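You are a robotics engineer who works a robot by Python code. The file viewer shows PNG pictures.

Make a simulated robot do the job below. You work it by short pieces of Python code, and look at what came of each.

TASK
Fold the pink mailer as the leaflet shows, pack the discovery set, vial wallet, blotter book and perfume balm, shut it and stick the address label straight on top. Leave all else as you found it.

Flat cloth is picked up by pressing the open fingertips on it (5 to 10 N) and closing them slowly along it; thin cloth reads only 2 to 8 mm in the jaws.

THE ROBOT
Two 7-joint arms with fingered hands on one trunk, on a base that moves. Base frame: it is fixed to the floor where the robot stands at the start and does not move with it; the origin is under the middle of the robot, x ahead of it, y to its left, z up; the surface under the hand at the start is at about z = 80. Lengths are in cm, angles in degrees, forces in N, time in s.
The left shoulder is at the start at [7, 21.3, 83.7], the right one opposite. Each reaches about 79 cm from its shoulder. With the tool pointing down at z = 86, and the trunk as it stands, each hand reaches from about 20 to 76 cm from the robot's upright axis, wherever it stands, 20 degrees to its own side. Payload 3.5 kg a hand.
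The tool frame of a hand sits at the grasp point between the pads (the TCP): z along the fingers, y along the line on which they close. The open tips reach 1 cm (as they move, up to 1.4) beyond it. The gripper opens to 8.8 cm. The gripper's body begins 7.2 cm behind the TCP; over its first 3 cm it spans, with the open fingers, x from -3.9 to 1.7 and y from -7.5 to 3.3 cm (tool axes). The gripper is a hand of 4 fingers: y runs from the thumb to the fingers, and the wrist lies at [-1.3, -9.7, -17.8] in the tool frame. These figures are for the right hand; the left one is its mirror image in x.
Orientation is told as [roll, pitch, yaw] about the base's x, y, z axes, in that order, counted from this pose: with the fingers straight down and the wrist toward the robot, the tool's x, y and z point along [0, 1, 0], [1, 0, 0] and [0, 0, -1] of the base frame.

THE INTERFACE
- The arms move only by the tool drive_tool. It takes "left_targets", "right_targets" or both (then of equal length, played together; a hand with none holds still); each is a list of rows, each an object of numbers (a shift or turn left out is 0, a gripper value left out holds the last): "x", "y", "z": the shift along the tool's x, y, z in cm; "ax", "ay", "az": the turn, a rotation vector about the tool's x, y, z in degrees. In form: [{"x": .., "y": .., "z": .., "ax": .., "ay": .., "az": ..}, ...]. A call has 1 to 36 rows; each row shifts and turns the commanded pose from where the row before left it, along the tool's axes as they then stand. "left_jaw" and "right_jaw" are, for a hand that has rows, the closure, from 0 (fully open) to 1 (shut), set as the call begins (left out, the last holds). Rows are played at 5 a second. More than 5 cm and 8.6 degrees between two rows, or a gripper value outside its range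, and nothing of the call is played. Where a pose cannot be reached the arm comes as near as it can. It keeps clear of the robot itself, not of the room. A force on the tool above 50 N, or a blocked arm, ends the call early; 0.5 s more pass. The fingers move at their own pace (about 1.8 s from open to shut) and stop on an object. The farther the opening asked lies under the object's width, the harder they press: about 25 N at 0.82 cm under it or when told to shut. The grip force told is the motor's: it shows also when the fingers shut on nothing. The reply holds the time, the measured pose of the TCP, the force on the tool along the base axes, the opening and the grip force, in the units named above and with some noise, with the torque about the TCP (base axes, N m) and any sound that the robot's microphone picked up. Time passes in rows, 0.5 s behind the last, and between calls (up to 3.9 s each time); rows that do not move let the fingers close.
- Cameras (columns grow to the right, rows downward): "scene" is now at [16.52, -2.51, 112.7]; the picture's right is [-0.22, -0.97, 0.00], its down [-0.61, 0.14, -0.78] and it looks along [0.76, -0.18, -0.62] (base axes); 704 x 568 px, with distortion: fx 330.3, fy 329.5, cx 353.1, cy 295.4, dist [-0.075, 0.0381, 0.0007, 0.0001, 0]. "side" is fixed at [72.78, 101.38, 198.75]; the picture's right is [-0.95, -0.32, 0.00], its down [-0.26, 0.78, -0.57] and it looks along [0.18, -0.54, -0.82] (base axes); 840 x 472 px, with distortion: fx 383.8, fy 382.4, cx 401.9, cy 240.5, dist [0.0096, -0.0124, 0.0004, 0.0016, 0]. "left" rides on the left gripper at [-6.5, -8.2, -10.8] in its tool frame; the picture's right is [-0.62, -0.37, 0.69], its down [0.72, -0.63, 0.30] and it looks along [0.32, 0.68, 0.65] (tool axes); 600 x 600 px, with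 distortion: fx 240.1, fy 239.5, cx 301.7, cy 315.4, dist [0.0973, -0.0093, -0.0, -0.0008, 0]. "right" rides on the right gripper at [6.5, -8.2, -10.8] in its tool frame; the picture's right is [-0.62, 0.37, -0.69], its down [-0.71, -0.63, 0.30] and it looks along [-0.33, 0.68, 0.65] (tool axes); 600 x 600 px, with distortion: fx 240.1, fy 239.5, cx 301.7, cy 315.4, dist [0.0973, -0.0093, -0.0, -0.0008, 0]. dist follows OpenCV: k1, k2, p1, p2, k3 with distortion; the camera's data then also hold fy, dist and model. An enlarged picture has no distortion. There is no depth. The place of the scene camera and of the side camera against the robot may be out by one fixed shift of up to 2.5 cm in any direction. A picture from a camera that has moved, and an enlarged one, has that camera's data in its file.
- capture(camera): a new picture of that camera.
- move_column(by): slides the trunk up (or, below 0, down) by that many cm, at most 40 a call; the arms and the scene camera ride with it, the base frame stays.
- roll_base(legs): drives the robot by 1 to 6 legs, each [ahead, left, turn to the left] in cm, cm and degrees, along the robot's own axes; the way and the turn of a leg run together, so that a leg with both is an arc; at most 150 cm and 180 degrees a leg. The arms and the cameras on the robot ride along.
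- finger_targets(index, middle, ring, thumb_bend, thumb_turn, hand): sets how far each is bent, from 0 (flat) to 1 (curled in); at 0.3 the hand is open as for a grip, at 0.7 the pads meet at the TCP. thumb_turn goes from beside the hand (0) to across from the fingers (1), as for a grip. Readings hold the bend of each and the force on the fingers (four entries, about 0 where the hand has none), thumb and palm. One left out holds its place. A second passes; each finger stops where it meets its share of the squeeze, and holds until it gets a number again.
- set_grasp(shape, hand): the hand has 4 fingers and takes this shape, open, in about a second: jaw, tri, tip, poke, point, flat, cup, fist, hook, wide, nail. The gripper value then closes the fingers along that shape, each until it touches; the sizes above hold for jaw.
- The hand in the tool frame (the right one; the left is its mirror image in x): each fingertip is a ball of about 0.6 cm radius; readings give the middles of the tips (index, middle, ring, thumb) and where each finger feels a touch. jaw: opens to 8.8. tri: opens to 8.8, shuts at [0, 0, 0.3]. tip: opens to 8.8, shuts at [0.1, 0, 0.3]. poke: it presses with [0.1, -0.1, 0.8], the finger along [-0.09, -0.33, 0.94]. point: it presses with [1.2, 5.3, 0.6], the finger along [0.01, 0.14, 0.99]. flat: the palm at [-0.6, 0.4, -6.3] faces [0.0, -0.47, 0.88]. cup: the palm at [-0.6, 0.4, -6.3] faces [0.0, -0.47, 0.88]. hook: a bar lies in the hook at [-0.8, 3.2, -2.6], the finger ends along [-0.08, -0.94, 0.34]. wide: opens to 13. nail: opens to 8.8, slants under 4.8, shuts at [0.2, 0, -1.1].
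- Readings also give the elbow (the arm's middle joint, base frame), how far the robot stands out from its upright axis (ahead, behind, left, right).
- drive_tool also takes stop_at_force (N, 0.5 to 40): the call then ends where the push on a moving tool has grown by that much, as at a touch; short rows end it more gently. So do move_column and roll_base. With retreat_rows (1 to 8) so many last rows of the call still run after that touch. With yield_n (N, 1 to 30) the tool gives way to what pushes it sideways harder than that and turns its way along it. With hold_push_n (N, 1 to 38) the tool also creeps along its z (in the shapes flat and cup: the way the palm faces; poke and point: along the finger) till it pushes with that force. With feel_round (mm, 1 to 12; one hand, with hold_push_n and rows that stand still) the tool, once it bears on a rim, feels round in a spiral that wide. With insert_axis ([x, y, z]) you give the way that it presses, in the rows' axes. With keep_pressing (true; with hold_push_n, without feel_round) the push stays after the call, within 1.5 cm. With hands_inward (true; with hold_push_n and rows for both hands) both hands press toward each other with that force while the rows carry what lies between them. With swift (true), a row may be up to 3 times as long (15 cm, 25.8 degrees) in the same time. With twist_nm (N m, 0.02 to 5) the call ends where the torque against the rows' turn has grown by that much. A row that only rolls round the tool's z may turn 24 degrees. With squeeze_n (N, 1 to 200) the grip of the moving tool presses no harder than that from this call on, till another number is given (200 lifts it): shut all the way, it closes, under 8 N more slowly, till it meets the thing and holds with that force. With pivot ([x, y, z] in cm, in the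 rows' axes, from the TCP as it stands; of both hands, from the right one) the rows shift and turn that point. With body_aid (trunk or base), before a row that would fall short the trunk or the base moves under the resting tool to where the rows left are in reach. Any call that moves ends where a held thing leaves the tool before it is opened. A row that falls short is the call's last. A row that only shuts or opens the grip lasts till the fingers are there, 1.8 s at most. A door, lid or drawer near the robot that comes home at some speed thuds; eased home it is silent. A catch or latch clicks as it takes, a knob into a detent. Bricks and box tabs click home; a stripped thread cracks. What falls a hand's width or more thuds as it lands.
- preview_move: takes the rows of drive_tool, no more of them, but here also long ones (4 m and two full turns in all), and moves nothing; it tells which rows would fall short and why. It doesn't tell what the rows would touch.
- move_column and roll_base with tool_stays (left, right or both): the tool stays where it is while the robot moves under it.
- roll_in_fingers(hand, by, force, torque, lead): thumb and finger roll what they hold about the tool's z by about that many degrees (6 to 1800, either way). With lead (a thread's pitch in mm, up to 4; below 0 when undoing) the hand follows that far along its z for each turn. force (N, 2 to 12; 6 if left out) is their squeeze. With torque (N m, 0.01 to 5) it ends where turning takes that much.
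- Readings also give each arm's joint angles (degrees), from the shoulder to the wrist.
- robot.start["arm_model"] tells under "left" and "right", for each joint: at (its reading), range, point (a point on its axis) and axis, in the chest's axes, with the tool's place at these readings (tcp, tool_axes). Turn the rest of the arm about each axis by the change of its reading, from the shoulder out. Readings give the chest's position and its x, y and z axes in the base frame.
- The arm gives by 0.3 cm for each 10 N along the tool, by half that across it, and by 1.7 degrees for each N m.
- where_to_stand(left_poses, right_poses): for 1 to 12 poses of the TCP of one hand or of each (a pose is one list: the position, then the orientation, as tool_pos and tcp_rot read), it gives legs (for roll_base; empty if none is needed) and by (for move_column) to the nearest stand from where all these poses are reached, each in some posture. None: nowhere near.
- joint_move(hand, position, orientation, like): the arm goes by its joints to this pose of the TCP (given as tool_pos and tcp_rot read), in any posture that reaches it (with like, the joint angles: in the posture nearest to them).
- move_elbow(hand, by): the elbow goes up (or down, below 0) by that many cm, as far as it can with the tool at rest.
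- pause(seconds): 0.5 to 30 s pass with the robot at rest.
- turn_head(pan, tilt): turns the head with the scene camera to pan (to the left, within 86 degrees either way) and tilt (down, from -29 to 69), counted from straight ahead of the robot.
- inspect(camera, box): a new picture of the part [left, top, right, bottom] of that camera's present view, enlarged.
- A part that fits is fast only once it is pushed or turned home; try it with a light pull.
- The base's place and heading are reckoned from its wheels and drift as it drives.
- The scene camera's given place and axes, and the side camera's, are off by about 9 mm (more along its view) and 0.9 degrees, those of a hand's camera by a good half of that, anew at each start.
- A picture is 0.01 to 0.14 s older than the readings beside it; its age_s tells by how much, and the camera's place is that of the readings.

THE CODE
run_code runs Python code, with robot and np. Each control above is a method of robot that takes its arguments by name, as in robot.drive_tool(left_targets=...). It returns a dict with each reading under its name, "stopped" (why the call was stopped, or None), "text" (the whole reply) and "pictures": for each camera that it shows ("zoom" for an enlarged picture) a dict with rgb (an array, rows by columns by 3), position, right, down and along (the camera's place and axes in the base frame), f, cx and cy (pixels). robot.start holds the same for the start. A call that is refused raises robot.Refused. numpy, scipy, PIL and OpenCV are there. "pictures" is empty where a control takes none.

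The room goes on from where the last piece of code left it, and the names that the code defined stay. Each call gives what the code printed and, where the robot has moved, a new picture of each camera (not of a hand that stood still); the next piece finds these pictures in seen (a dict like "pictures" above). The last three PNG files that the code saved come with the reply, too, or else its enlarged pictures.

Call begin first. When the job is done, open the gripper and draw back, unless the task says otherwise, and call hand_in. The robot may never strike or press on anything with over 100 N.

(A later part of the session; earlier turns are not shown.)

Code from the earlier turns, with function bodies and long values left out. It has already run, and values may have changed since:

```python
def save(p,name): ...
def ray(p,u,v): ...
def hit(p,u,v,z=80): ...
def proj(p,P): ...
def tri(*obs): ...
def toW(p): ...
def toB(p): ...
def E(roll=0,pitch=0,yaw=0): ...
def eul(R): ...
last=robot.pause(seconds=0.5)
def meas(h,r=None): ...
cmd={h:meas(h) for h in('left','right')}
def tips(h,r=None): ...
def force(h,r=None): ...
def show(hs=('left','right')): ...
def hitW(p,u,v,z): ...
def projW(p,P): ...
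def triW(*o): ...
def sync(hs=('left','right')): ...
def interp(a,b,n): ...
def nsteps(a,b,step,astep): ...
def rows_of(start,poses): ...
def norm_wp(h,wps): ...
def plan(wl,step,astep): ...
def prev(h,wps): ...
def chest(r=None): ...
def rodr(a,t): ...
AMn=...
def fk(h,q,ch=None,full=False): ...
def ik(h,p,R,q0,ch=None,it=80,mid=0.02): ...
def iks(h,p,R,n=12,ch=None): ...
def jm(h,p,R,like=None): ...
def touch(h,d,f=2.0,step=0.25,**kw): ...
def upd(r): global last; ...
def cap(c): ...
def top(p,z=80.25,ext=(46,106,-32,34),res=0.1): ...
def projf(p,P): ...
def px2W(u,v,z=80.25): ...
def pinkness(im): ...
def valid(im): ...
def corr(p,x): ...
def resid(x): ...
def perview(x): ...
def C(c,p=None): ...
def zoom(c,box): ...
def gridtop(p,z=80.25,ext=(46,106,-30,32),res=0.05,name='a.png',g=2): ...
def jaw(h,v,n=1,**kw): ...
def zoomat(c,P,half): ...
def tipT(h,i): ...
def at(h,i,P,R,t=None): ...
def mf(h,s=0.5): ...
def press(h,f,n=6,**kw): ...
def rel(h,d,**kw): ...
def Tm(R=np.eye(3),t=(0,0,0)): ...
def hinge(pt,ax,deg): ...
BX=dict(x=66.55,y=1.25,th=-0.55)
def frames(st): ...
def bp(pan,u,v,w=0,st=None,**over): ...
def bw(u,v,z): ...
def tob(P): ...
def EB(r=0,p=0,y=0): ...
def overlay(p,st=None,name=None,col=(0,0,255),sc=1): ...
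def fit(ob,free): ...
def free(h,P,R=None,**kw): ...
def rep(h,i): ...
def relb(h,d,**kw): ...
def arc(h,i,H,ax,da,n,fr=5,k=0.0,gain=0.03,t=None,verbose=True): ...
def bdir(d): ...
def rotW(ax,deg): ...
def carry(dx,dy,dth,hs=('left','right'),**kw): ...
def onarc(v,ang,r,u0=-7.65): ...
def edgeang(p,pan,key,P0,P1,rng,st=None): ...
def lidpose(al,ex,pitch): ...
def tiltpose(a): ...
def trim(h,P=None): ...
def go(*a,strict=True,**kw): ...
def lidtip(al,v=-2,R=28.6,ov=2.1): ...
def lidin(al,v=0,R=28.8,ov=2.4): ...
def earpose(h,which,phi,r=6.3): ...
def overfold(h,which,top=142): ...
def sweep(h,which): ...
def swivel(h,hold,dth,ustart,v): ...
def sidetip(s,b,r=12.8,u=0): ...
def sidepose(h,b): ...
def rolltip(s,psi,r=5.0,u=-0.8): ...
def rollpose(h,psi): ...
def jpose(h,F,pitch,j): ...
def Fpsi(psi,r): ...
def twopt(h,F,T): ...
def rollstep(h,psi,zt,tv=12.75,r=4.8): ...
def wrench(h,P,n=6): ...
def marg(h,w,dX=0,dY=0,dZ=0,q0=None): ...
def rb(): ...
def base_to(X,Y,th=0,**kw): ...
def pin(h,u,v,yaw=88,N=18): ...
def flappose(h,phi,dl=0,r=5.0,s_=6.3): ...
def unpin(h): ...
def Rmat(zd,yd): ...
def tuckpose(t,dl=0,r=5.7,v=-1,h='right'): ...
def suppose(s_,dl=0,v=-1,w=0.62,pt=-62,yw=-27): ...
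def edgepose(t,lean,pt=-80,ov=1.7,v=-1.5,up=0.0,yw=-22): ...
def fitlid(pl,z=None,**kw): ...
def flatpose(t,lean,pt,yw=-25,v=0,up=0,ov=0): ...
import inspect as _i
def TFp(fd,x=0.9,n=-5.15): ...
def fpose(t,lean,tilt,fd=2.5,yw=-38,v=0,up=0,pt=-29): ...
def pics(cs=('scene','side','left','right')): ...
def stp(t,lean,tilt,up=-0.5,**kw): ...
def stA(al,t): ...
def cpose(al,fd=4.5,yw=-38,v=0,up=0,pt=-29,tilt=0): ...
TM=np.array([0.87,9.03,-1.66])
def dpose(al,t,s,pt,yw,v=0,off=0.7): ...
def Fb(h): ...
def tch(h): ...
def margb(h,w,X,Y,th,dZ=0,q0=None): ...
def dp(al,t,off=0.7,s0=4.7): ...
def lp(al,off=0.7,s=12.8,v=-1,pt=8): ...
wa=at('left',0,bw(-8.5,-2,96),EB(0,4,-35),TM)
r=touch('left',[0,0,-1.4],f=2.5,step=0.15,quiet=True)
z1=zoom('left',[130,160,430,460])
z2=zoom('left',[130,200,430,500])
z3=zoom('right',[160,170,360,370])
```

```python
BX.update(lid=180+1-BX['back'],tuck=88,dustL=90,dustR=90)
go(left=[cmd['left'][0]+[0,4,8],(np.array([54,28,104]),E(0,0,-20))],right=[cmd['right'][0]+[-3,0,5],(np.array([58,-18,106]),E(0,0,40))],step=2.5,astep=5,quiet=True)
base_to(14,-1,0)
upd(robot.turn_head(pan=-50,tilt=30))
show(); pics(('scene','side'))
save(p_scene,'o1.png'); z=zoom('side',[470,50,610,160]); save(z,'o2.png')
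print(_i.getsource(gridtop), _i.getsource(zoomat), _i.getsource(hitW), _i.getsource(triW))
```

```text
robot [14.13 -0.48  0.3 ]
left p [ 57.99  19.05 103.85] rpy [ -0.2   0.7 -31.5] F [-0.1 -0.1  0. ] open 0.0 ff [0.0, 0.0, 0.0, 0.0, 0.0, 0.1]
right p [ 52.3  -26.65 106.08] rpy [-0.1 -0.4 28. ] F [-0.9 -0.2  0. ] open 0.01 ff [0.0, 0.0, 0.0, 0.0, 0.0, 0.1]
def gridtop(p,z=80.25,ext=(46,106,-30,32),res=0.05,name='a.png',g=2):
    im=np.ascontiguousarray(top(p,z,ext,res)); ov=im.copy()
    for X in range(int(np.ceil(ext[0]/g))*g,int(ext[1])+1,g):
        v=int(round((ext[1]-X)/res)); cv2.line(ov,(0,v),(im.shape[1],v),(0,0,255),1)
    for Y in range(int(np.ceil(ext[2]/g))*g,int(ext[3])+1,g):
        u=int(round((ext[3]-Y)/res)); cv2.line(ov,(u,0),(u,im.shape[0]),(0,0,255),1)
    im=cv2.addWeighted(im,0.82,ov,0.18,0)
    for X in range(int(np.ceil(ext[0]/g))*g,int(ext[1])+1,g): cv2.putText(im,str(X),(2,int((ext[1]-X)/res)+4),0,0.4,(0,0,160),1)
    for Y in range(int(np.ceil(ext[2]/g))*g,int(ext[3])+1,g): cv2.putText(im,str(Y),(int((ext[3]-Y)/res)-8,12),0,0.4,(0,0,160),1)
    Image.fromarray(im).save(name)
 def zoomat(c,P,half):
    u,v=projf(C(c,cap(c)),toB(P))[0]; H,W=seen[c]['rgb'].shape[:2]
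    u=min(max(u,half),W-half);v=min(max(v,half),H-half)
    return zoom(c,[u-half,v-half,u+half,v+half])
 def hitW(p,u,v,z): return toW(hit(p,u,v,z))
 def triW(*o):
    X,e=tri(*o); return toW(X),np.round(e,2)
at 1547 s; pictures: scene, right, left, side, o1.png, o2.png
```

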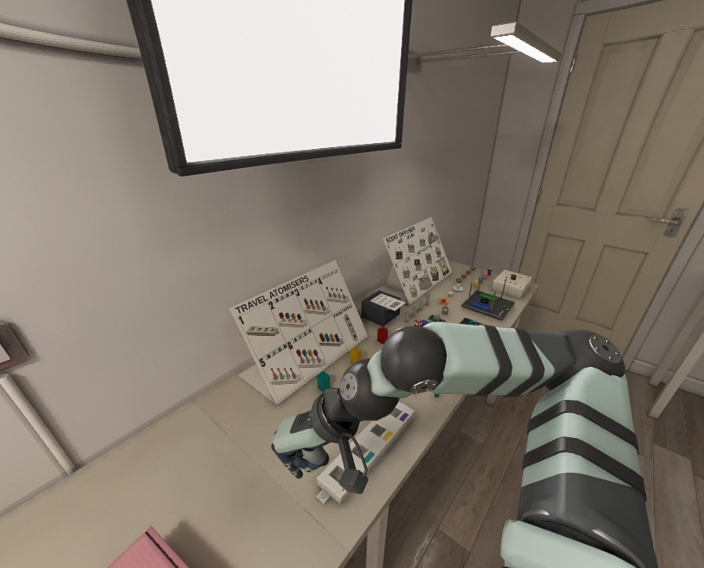

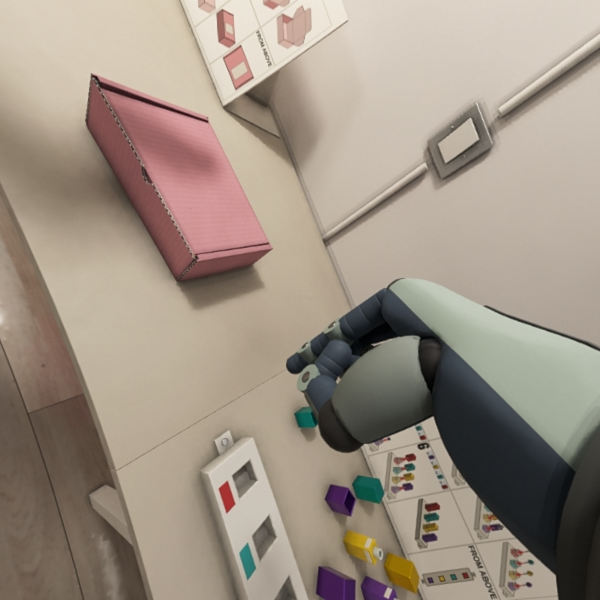

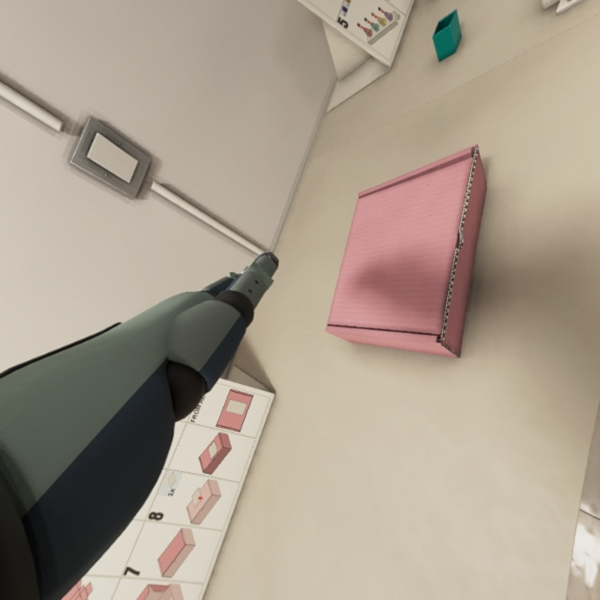

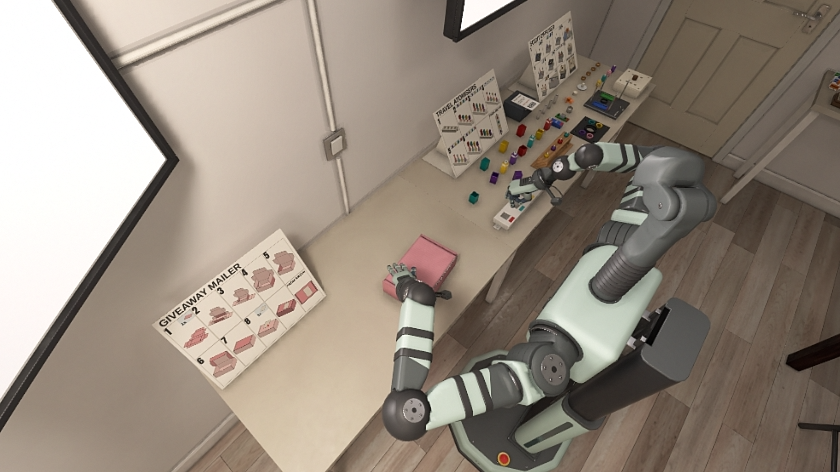

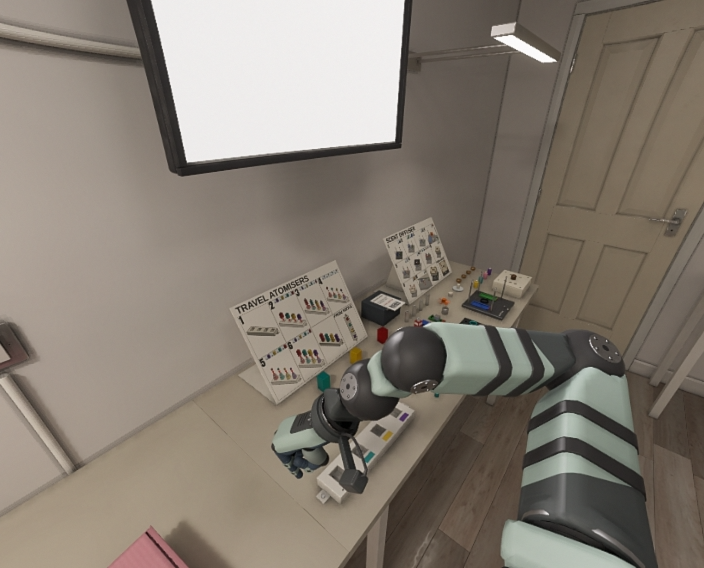

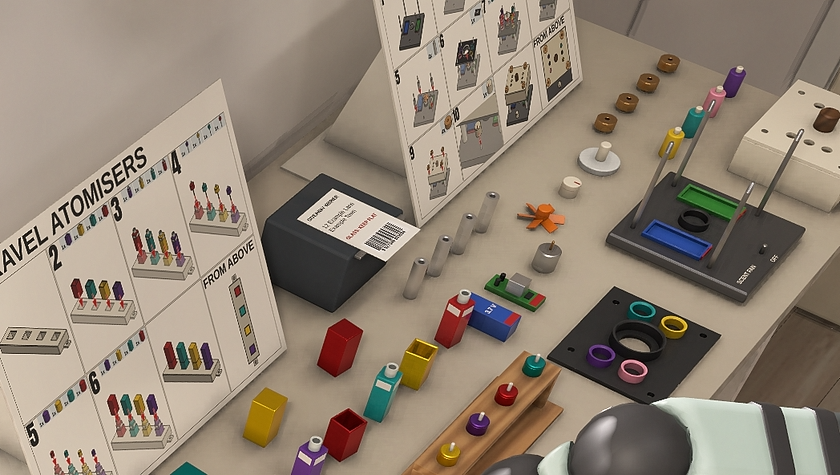

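```python
upd(robot.turn_head(pan=25,tilt=35))
p=C('scene',cap('scene')); uv=projf(p,toB(np.array([88,38,86.])))[0]; print(uv)
z=zoom('scene',[uv[0]-60,uv[1]-40,uv[0]+60,uv[1]+40]); save(z,'o1.png')
z=zoom('left',[150,375,270,535]); save(z,'o2.png')
```

```text
[333.06 354.11]
at 1549 s; pictures: scene, side, o1.png, o2.png
```

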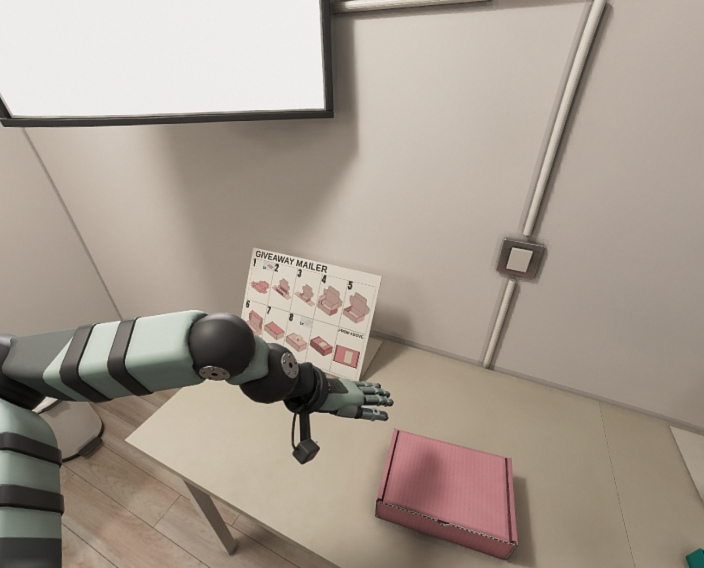

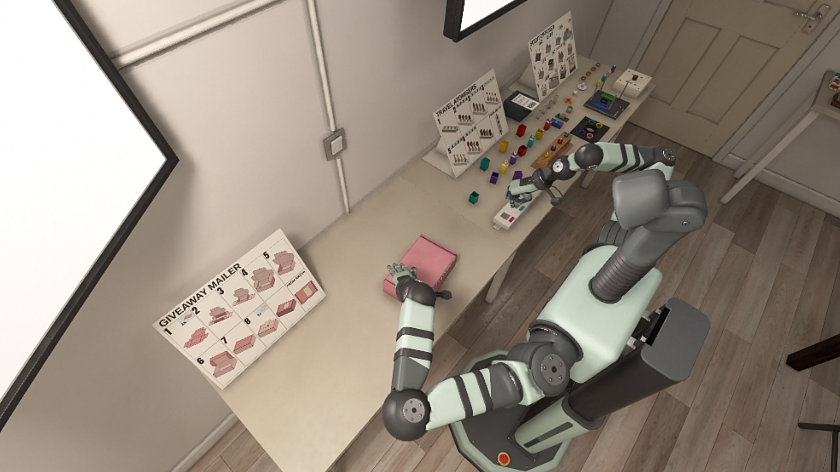

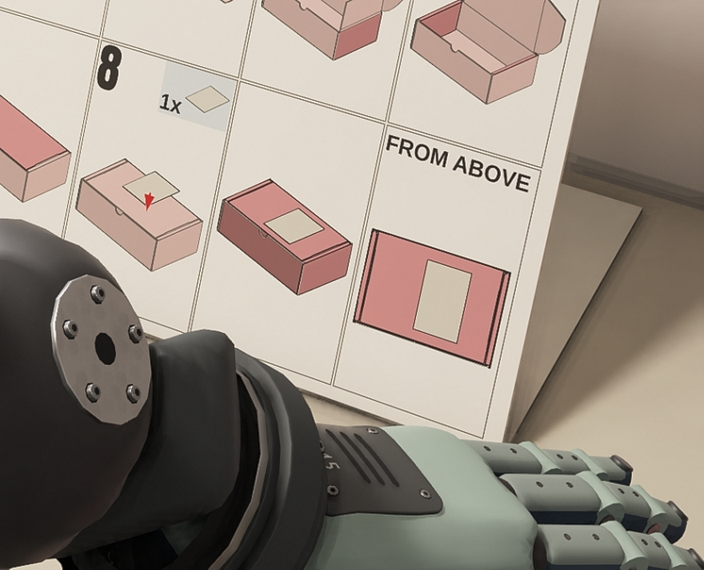

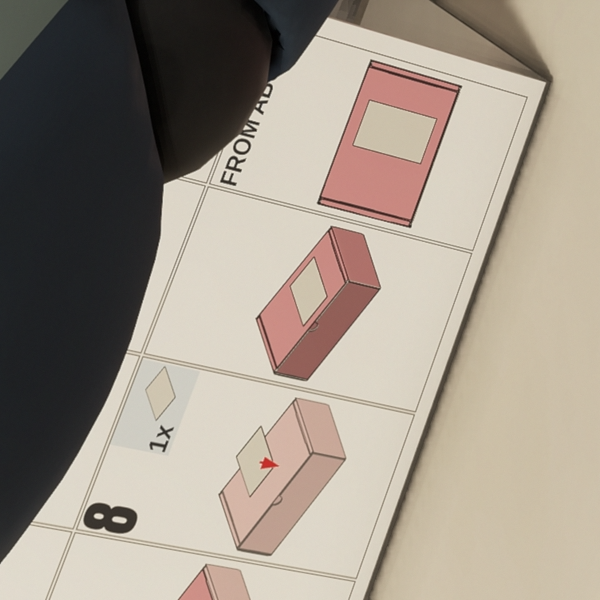

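```python
upd(robot.turn_head(pan=-10,tilt=45))
go(left=[(np.array([50,24,108]),E(0,0,-20))],right=[(np.array([50,-26,110]),E(0,0,25))],step=2.5,astep=5,quiet=True)
base_to(12,-45,0); print(last['stopped'])
pics(('scene','side')); save(p_scene,'o1.png')
base_to(13,-92,0); print(last['stopped'])
upd(robot.turn_head(pan=-3,tilt=40))
print({h:AMn[h]['rg'].round(0).tolist() for h in ('left','right')})
```

```text
>> left hand out of reach, approached as far as the arm can: row 5 (row 5: joint 4 at its end (1 is at the shoulder); short by 1.8 cm and 2.0 degrees)
Traceback (most recent call last):
  File "code195", line 2, in <module>
    go(left=[(np.array([50,24,108]),E(0,0,-20))],right=[(np.array([50,-26,110]),E(0,0,25))],step=2.5,astep=5,quiet=True)
    ~~^^^^^^^^^^^^^^^^^^^^^^^^^^^^^^^^^^^^^^^^^^^^^^^^^^^^^^^^^^^^^^^^^^^^^^^^^^^^^^^^^^^^^^^^^^^^^^^^^^^^^^^^^^^^^^^^^^
  File "code49", line 5, in go
    if strict and ('out of reach' in r['text'] or (r['stopped'] and 'stop_at_force' not in kw)): raise RuntimeError('move fell short')
                                                                                                 ^^^^^^^^^^^^^^^^^^^^^^^^^^^^^^^^^^^^^
RuntimeError: move fell short
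at 1552 s; pictures: scene, right, left, side
```

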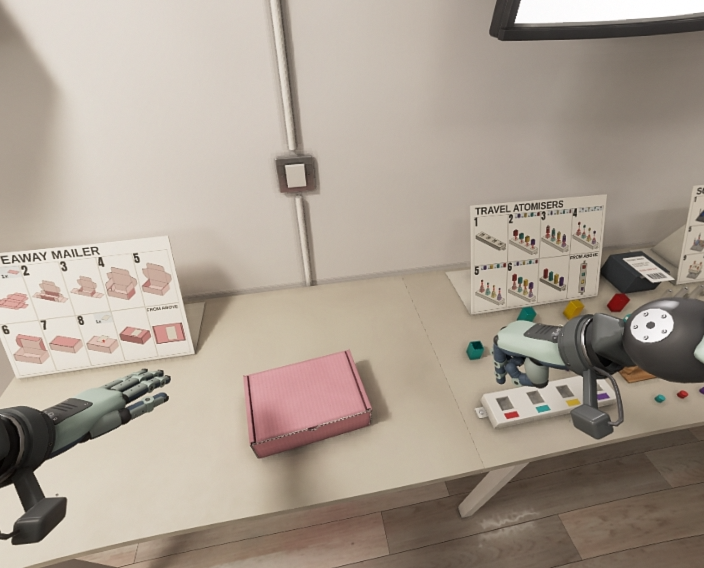

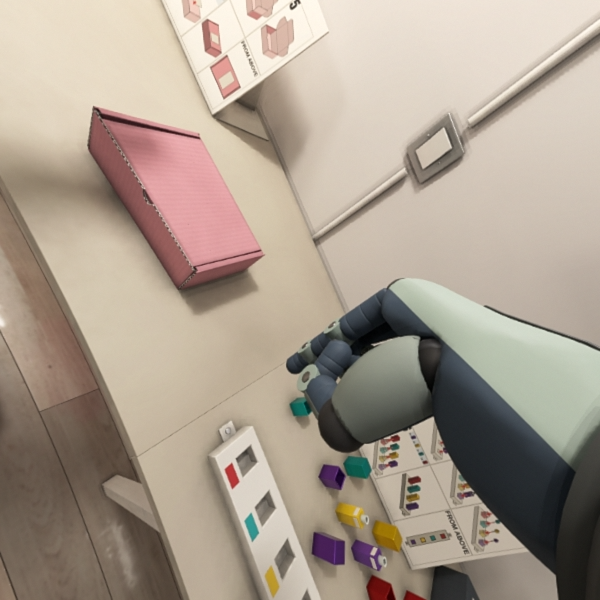

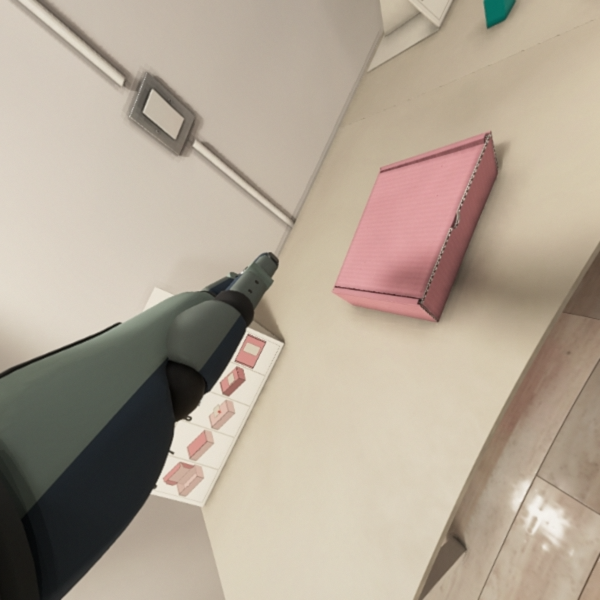

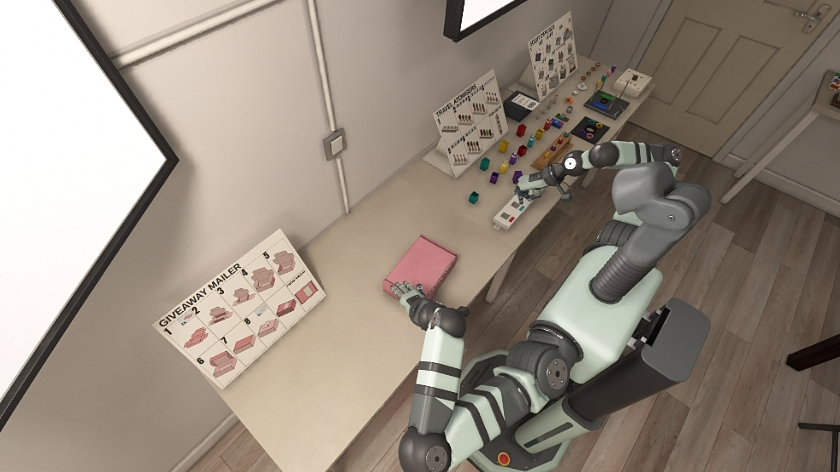

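```python
sync(); base_to(13,-45,0); print(last['stopped'], {k:v for k,v in last.items() if 'stands' in k or 'out' in k})
upd(robot.turn_head(pan=-80,tilt=45))
```

```text
robot [ 13.02 -45.55   0.4 ]
None {'stands out': [47.3, 26.5, 55.8, 56.5]}
at 1557 s; pictures: scene, right, left, side
```

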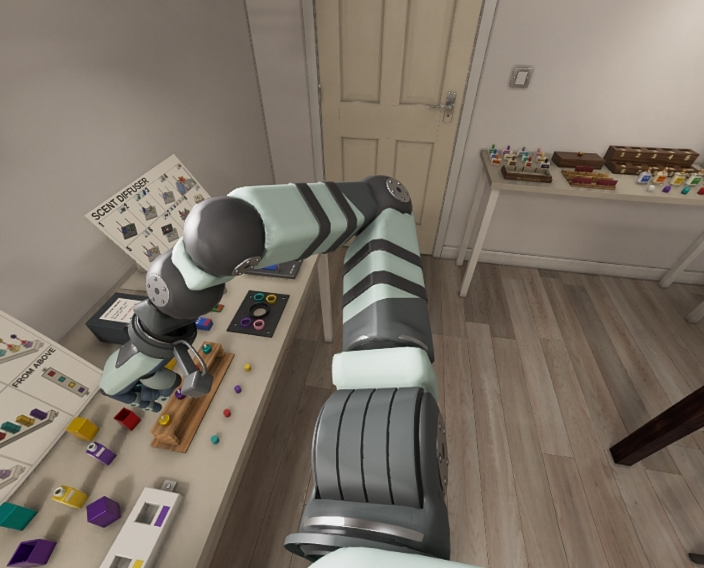

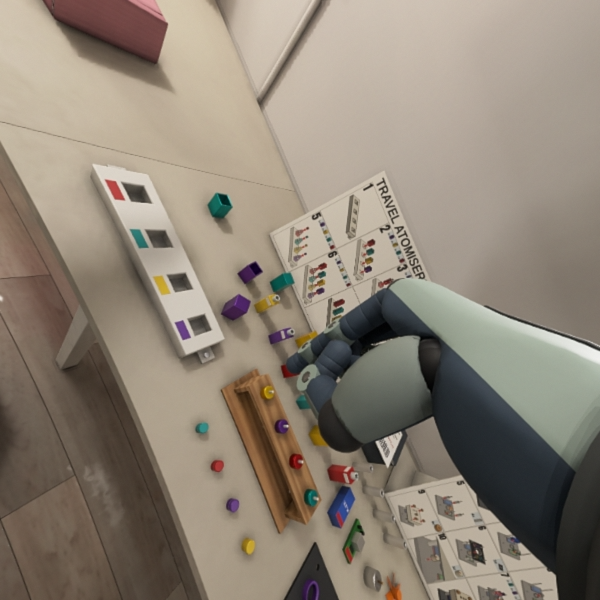

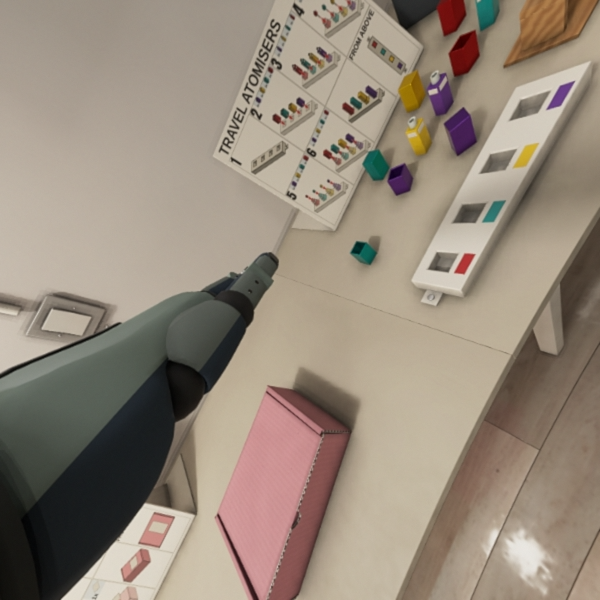

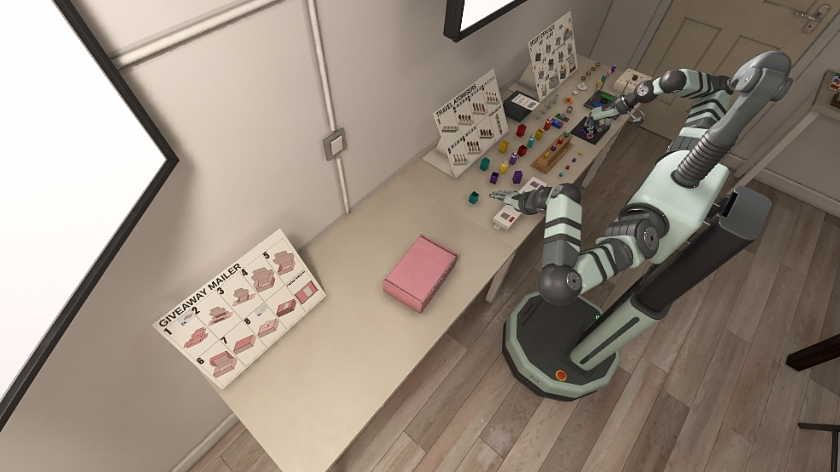

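```python
upd(robot.turn_head(pan=-30,tilt=35))
pA=zoomat('scene',np.array([88,-100,87.]),55)
base_to(14,-95,0); print(last['stopped'])
upd(robot.turn_head(pan=-3,tilt=40))
pB=zoomat('scene',np.array([86,-100,87.]),65); save(pB,'o1.png')
pL=zoomat('left',np.array([86,-100,87.]),60); save(pL,'o2.png')
pR=zoomat('right',np.array([86,-100,87.]),60); save(pR,'o3.png')
print({h:AMn[h]['rg'].round(0).tolist() for h in ('left','right')})
```

```text
robot [ 13.49 -95.27   0.1 ]
None
{'left': [[-66.0, 170.0], [-23.0, 147.0], [-147.0, 147.0], [2.0, 144.0], [-84.0, 84.0], [-115.0, 115.0], [-172.0, 172.0]], 'right': [[-66.0, 170.0], [-23.0, 147.0], [-147.0, 147.0], [2.0, 144.0], [-84.0, 84.0], [-115.0, 115.0], [-172.0, 172.0]]}
at 1563 s; pictures: scene, right, left, side, o1.png, o2.png, o3.png
```

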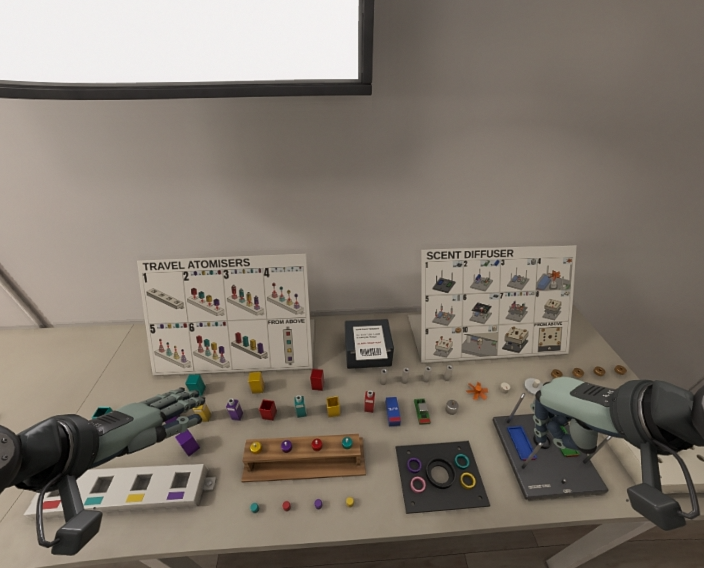

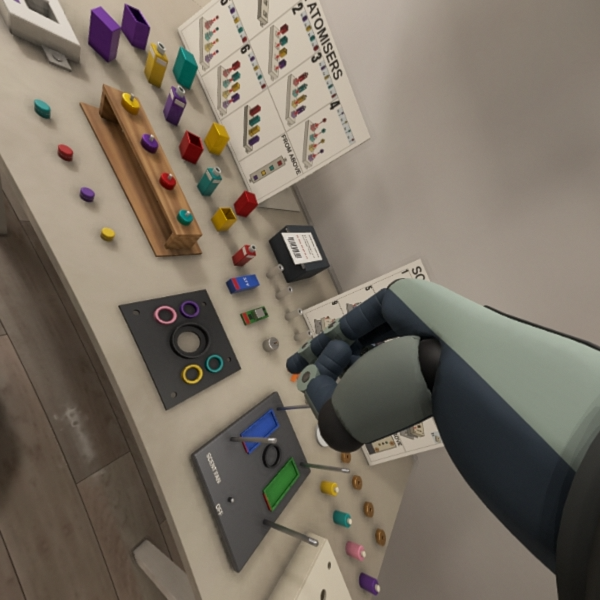

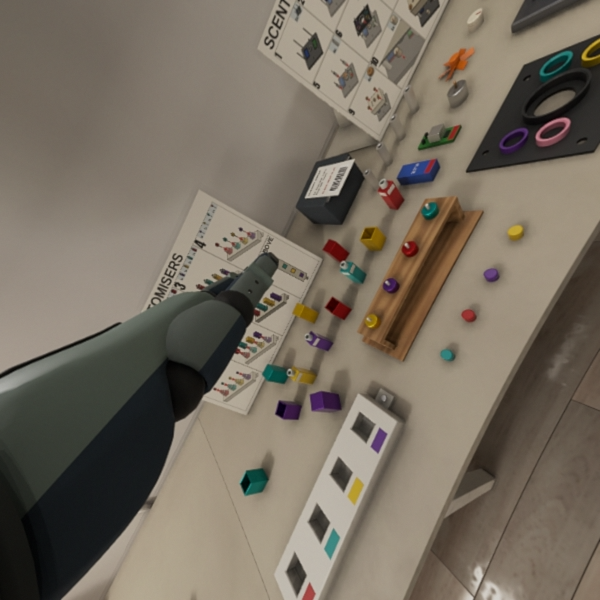

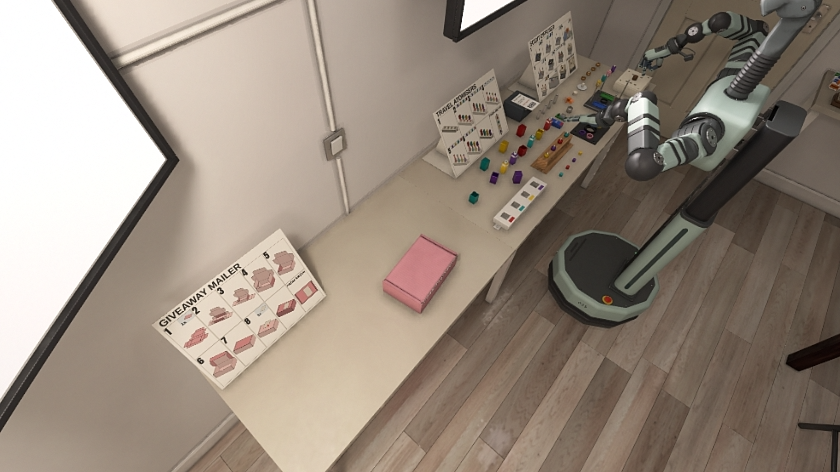

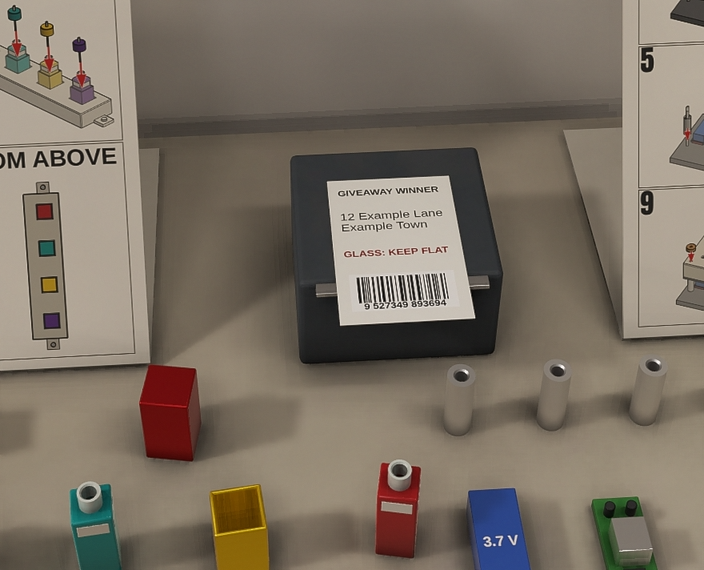

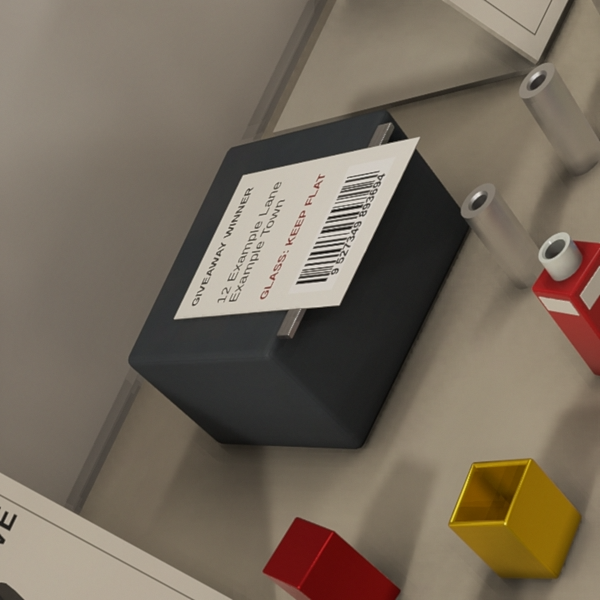

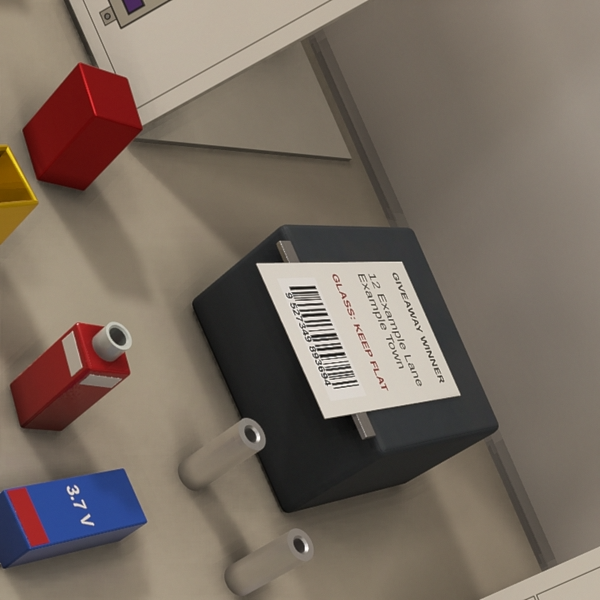

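```python
ft={'NL':((340,325),(341,306),(257,264)),'NR':((475,319),(420,137),(324,418)),'FL':((327,181),(175,319),(421,261)),'FR':((450,176),(243,175),(461,397)),
'barL':((316,294),(290,337),(277,243)),'barR':((491,286),(394,125),(364,437)),'post1':((461,373),(480,195),(253,434)),'post2':((557,369),(539,75),(298,544)),
'redb':((400,468),(554,245),(118,336)),'prFL':((301,361),(362,447),(194,304)),'post1b':((458,427),(527,275),(194,472)),'redcapFRtop':((195,403),(333,530),(97,122)),'bat':((497,535),None,(70,505)),'yel':((238,503),(497,493),None)}
FT={}
for k,v in ft.items():
    X,e=triW(*[(p,*uv) for p,uv in zip((pB,pL,pR),v) if uv]); FT[k]=X; print(k,X.round(2),e)
print(np.linalg.norm(FT['NL']-FT['NR']),np.linalg.norm(FT['NL']-FT['FL']))
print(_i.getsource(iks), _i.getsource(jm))
```

```text
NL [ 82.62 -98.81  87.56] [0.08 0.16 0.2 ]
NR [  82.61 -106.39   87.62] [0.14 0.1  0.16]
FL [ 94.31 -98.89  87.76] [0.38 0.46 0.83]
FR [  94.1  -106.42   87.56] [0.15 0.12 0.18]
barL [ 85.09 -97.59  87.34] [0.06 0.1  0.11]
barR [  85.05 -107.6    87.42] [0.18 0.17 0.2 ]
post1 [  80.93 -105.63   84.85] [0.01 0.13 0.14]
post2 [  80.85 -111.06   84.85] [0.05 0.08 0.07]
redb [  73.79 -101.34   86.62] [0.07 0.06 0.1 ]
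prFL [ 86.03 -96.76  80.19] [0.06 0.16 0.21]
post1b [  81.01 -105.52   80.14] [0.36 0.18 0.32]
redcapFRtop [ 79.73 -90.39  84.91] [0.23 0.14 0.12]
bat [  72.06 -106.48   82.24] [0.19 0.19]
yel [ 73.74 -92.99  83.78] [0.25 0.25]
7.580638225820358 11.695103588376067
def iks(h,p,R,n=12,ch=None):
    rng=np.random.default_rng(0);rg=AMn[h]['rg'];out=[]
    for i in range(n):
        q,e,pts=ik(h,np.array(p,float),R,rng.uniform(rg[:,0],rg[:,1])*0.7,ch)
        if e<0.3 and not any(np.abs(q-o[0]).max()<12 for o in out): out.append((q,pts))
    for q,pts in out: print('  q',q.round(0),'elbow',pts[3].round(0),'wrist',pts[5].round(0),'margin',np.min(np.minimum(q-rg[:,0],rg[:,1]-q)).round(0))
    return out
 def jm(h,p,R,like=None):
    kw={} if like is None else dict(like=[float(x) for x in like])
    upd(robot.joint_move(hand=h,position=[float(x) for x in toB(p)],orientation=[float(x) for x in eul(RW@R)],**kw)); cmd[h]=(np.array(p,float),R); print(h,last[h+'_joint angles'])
at 1563 s; pictures: none, as the robot has not moved
```

```python
upd(robot.set_grasp(shape='tri',hand='left')); jaw('left',0.72,n=8,squeeze_n=200); sync('left')
print(np.round(last['left_fingertips'],2),last['left_opening'])
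def RS(head,dn=0):
    h=np.radians(head); d=np.radians(dn); z=np.array([np.cos(h)*np.cos(d),np.sin(h)*np.cos(d),-np.sin(d)]); y=np.array([-np.cos(h)*np.sin(d),-np.sin(h)*np.sin(d),-np.cos(d)])
    return np.column_stack([np.cross(y,z),y,z])
for hd in (-45,-35):
    print(hd); iks('left',[83.7,-100.4,87.6],RS(hd,6))
print('pre'); iks('left',[70,-88,106],RS(-45,6))
print(last['left_joint angles'], chest()[0])
```

```text
[[-0.72  1.82  0.28]
 [ 0.8   1.77  0.23]
 [ 2.04 -0.62 -4.66]
 [-0.02 -1.73  0.3 ]] 2.4
-45
  q [75.  2. 77. 40. 23. -5. 86.] elbow [ 49. -75. 112.] wrist [ 71. -89.  99.] margin 25.0
  q [ 80.   0.  58.  42.  12.  -9. 104.] elbow [ 49. -76. 114.] wrist [ 71. -89.  99.] margin 23.0
-35
  q [73.  2. 82. 45. 25.  9. 91.] elbow [ 49. -75. 111.] wrist [ 69. -92.  99.] margin 25.0
  q [ 80.   0.  62.  47.  17.   4. 109.] elbow [ 49. -76. 114.] wrist [ 69. -92.  99.] margin 23.0
pre
  q [ -65.  137. -120.  113.   29.    7.  113.] elbow [ 42. -55. 129.] wrist [ 57. -77. 118.] margin 1.0
  q [ -51.  146. -142.  113.   11.    5.  121.] elbow [ 42. -59. 134.] wrist [ 57. -77. 117.] margin 1.0
  q [108.  46.  70. 112.  35.   8. 111.] elbow [ 42. -55. 126.] wrist [ 57. -77. 117.] margin 32.0
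  q [125.  38.  46. 113.  18.   5. 118.] elbow [ 42. -57. 132.] wrist [ 57. -77. 117.] margin 31.0
[130.4, 76.7, 79.4, 143.9, 74.0, -1.9, -41.0] [ 13.78 -95.28 120.11]
at 1567 s; pictures: scene, left, side
```

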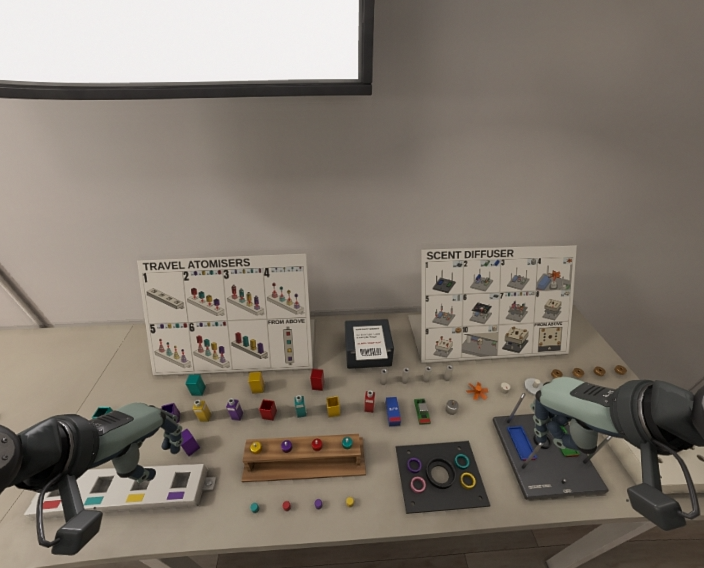

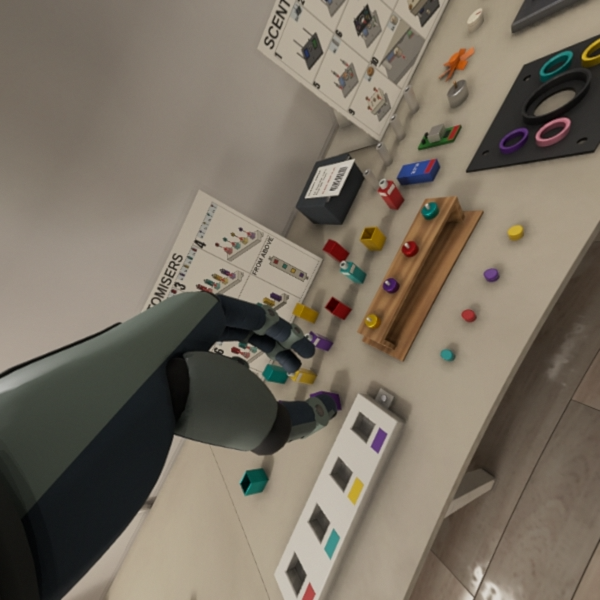

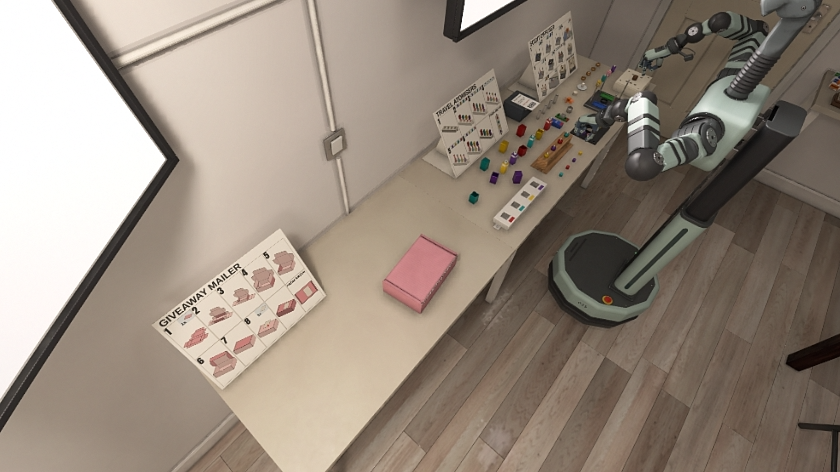

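```python
go(left=[(np.array([60,-80,110]),E(0,0,-25))],step=2.5,astep=5,quiet=True)
jm('left',[68,-87,108],RS(-45,6),like=[110,46,70,115,35,8,111])
show(); print(last['stopped'])
```

```text
left [111.9, 49.5, 71.2, 118.2, 38.3, 7.8, 113.4]
left p [ 68.04 -86.93 107.89] rpy [ -0.5  84.1 134.6] F [-0.3 -0.4  0.2] open 2.44 ff [0.1, 0.0, 0.1, 0.1, 0.1, 0.1]
right p [  49.63 -120.65  110.09] rpy [-0.1 -0.2 25.5] F [-0.4 -0.7 -0.6] open 0.01 ff [0.1, 0.0, 0.0, 0.0, 0.0, 0.1]
None
at 1573 s; pictures: scene, left, side
```

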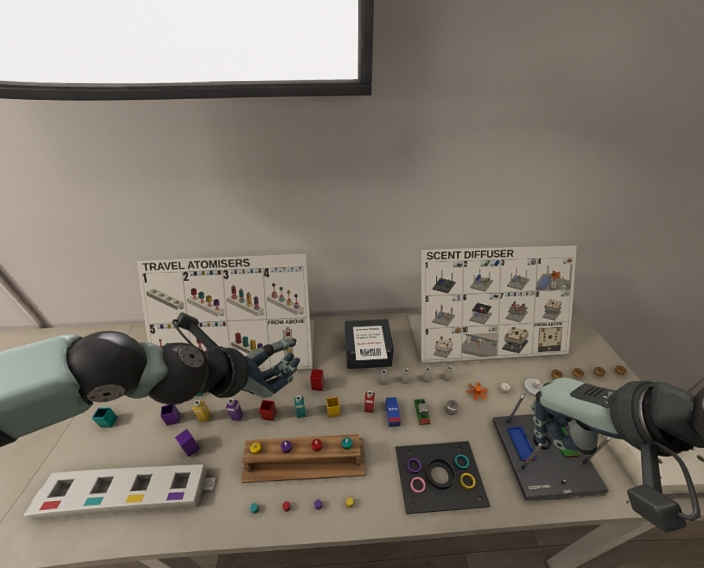

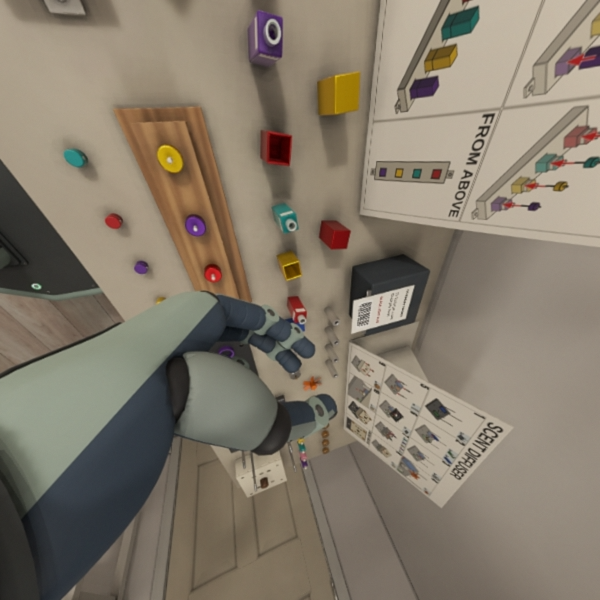

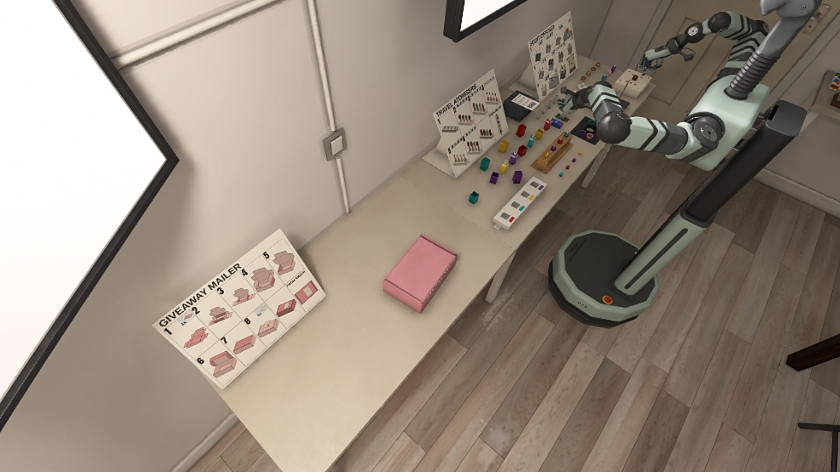

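```python
RL=RS(-45,6)
go(left=[(np.array([81.0,-97.9,99]),RL),(np.array([81.0,-97.9,93]),RL)],step=1.5,quiet=True,stop_at_force=5)
print(last['stopped'])
pB2=zoomat('scene',np.array([80,-98,88.]),55); save(pB2,'o1.png')
pL2=zoomat('left',np.array([85,-102,87.6]),130); save(pL2,'o2.png')
pR2=zoomat('right',np.array([80,-98,88.]),55); save(pR2,'o3.png')
for k in ('NL','NR','FL','FR','barL','post1'): print(k,projf(pL2,toB(FT[k]))[0].round(0))
```

```text
None
NL [243. 259.]
NR [253. 394.]
FL [536. 186.]
FR [486. 319.]
barL [308. 210.]
post1 [196. 345.]
at 1583 s; pictures: scene, left, side, o1.png, o2.png, o3.png
```

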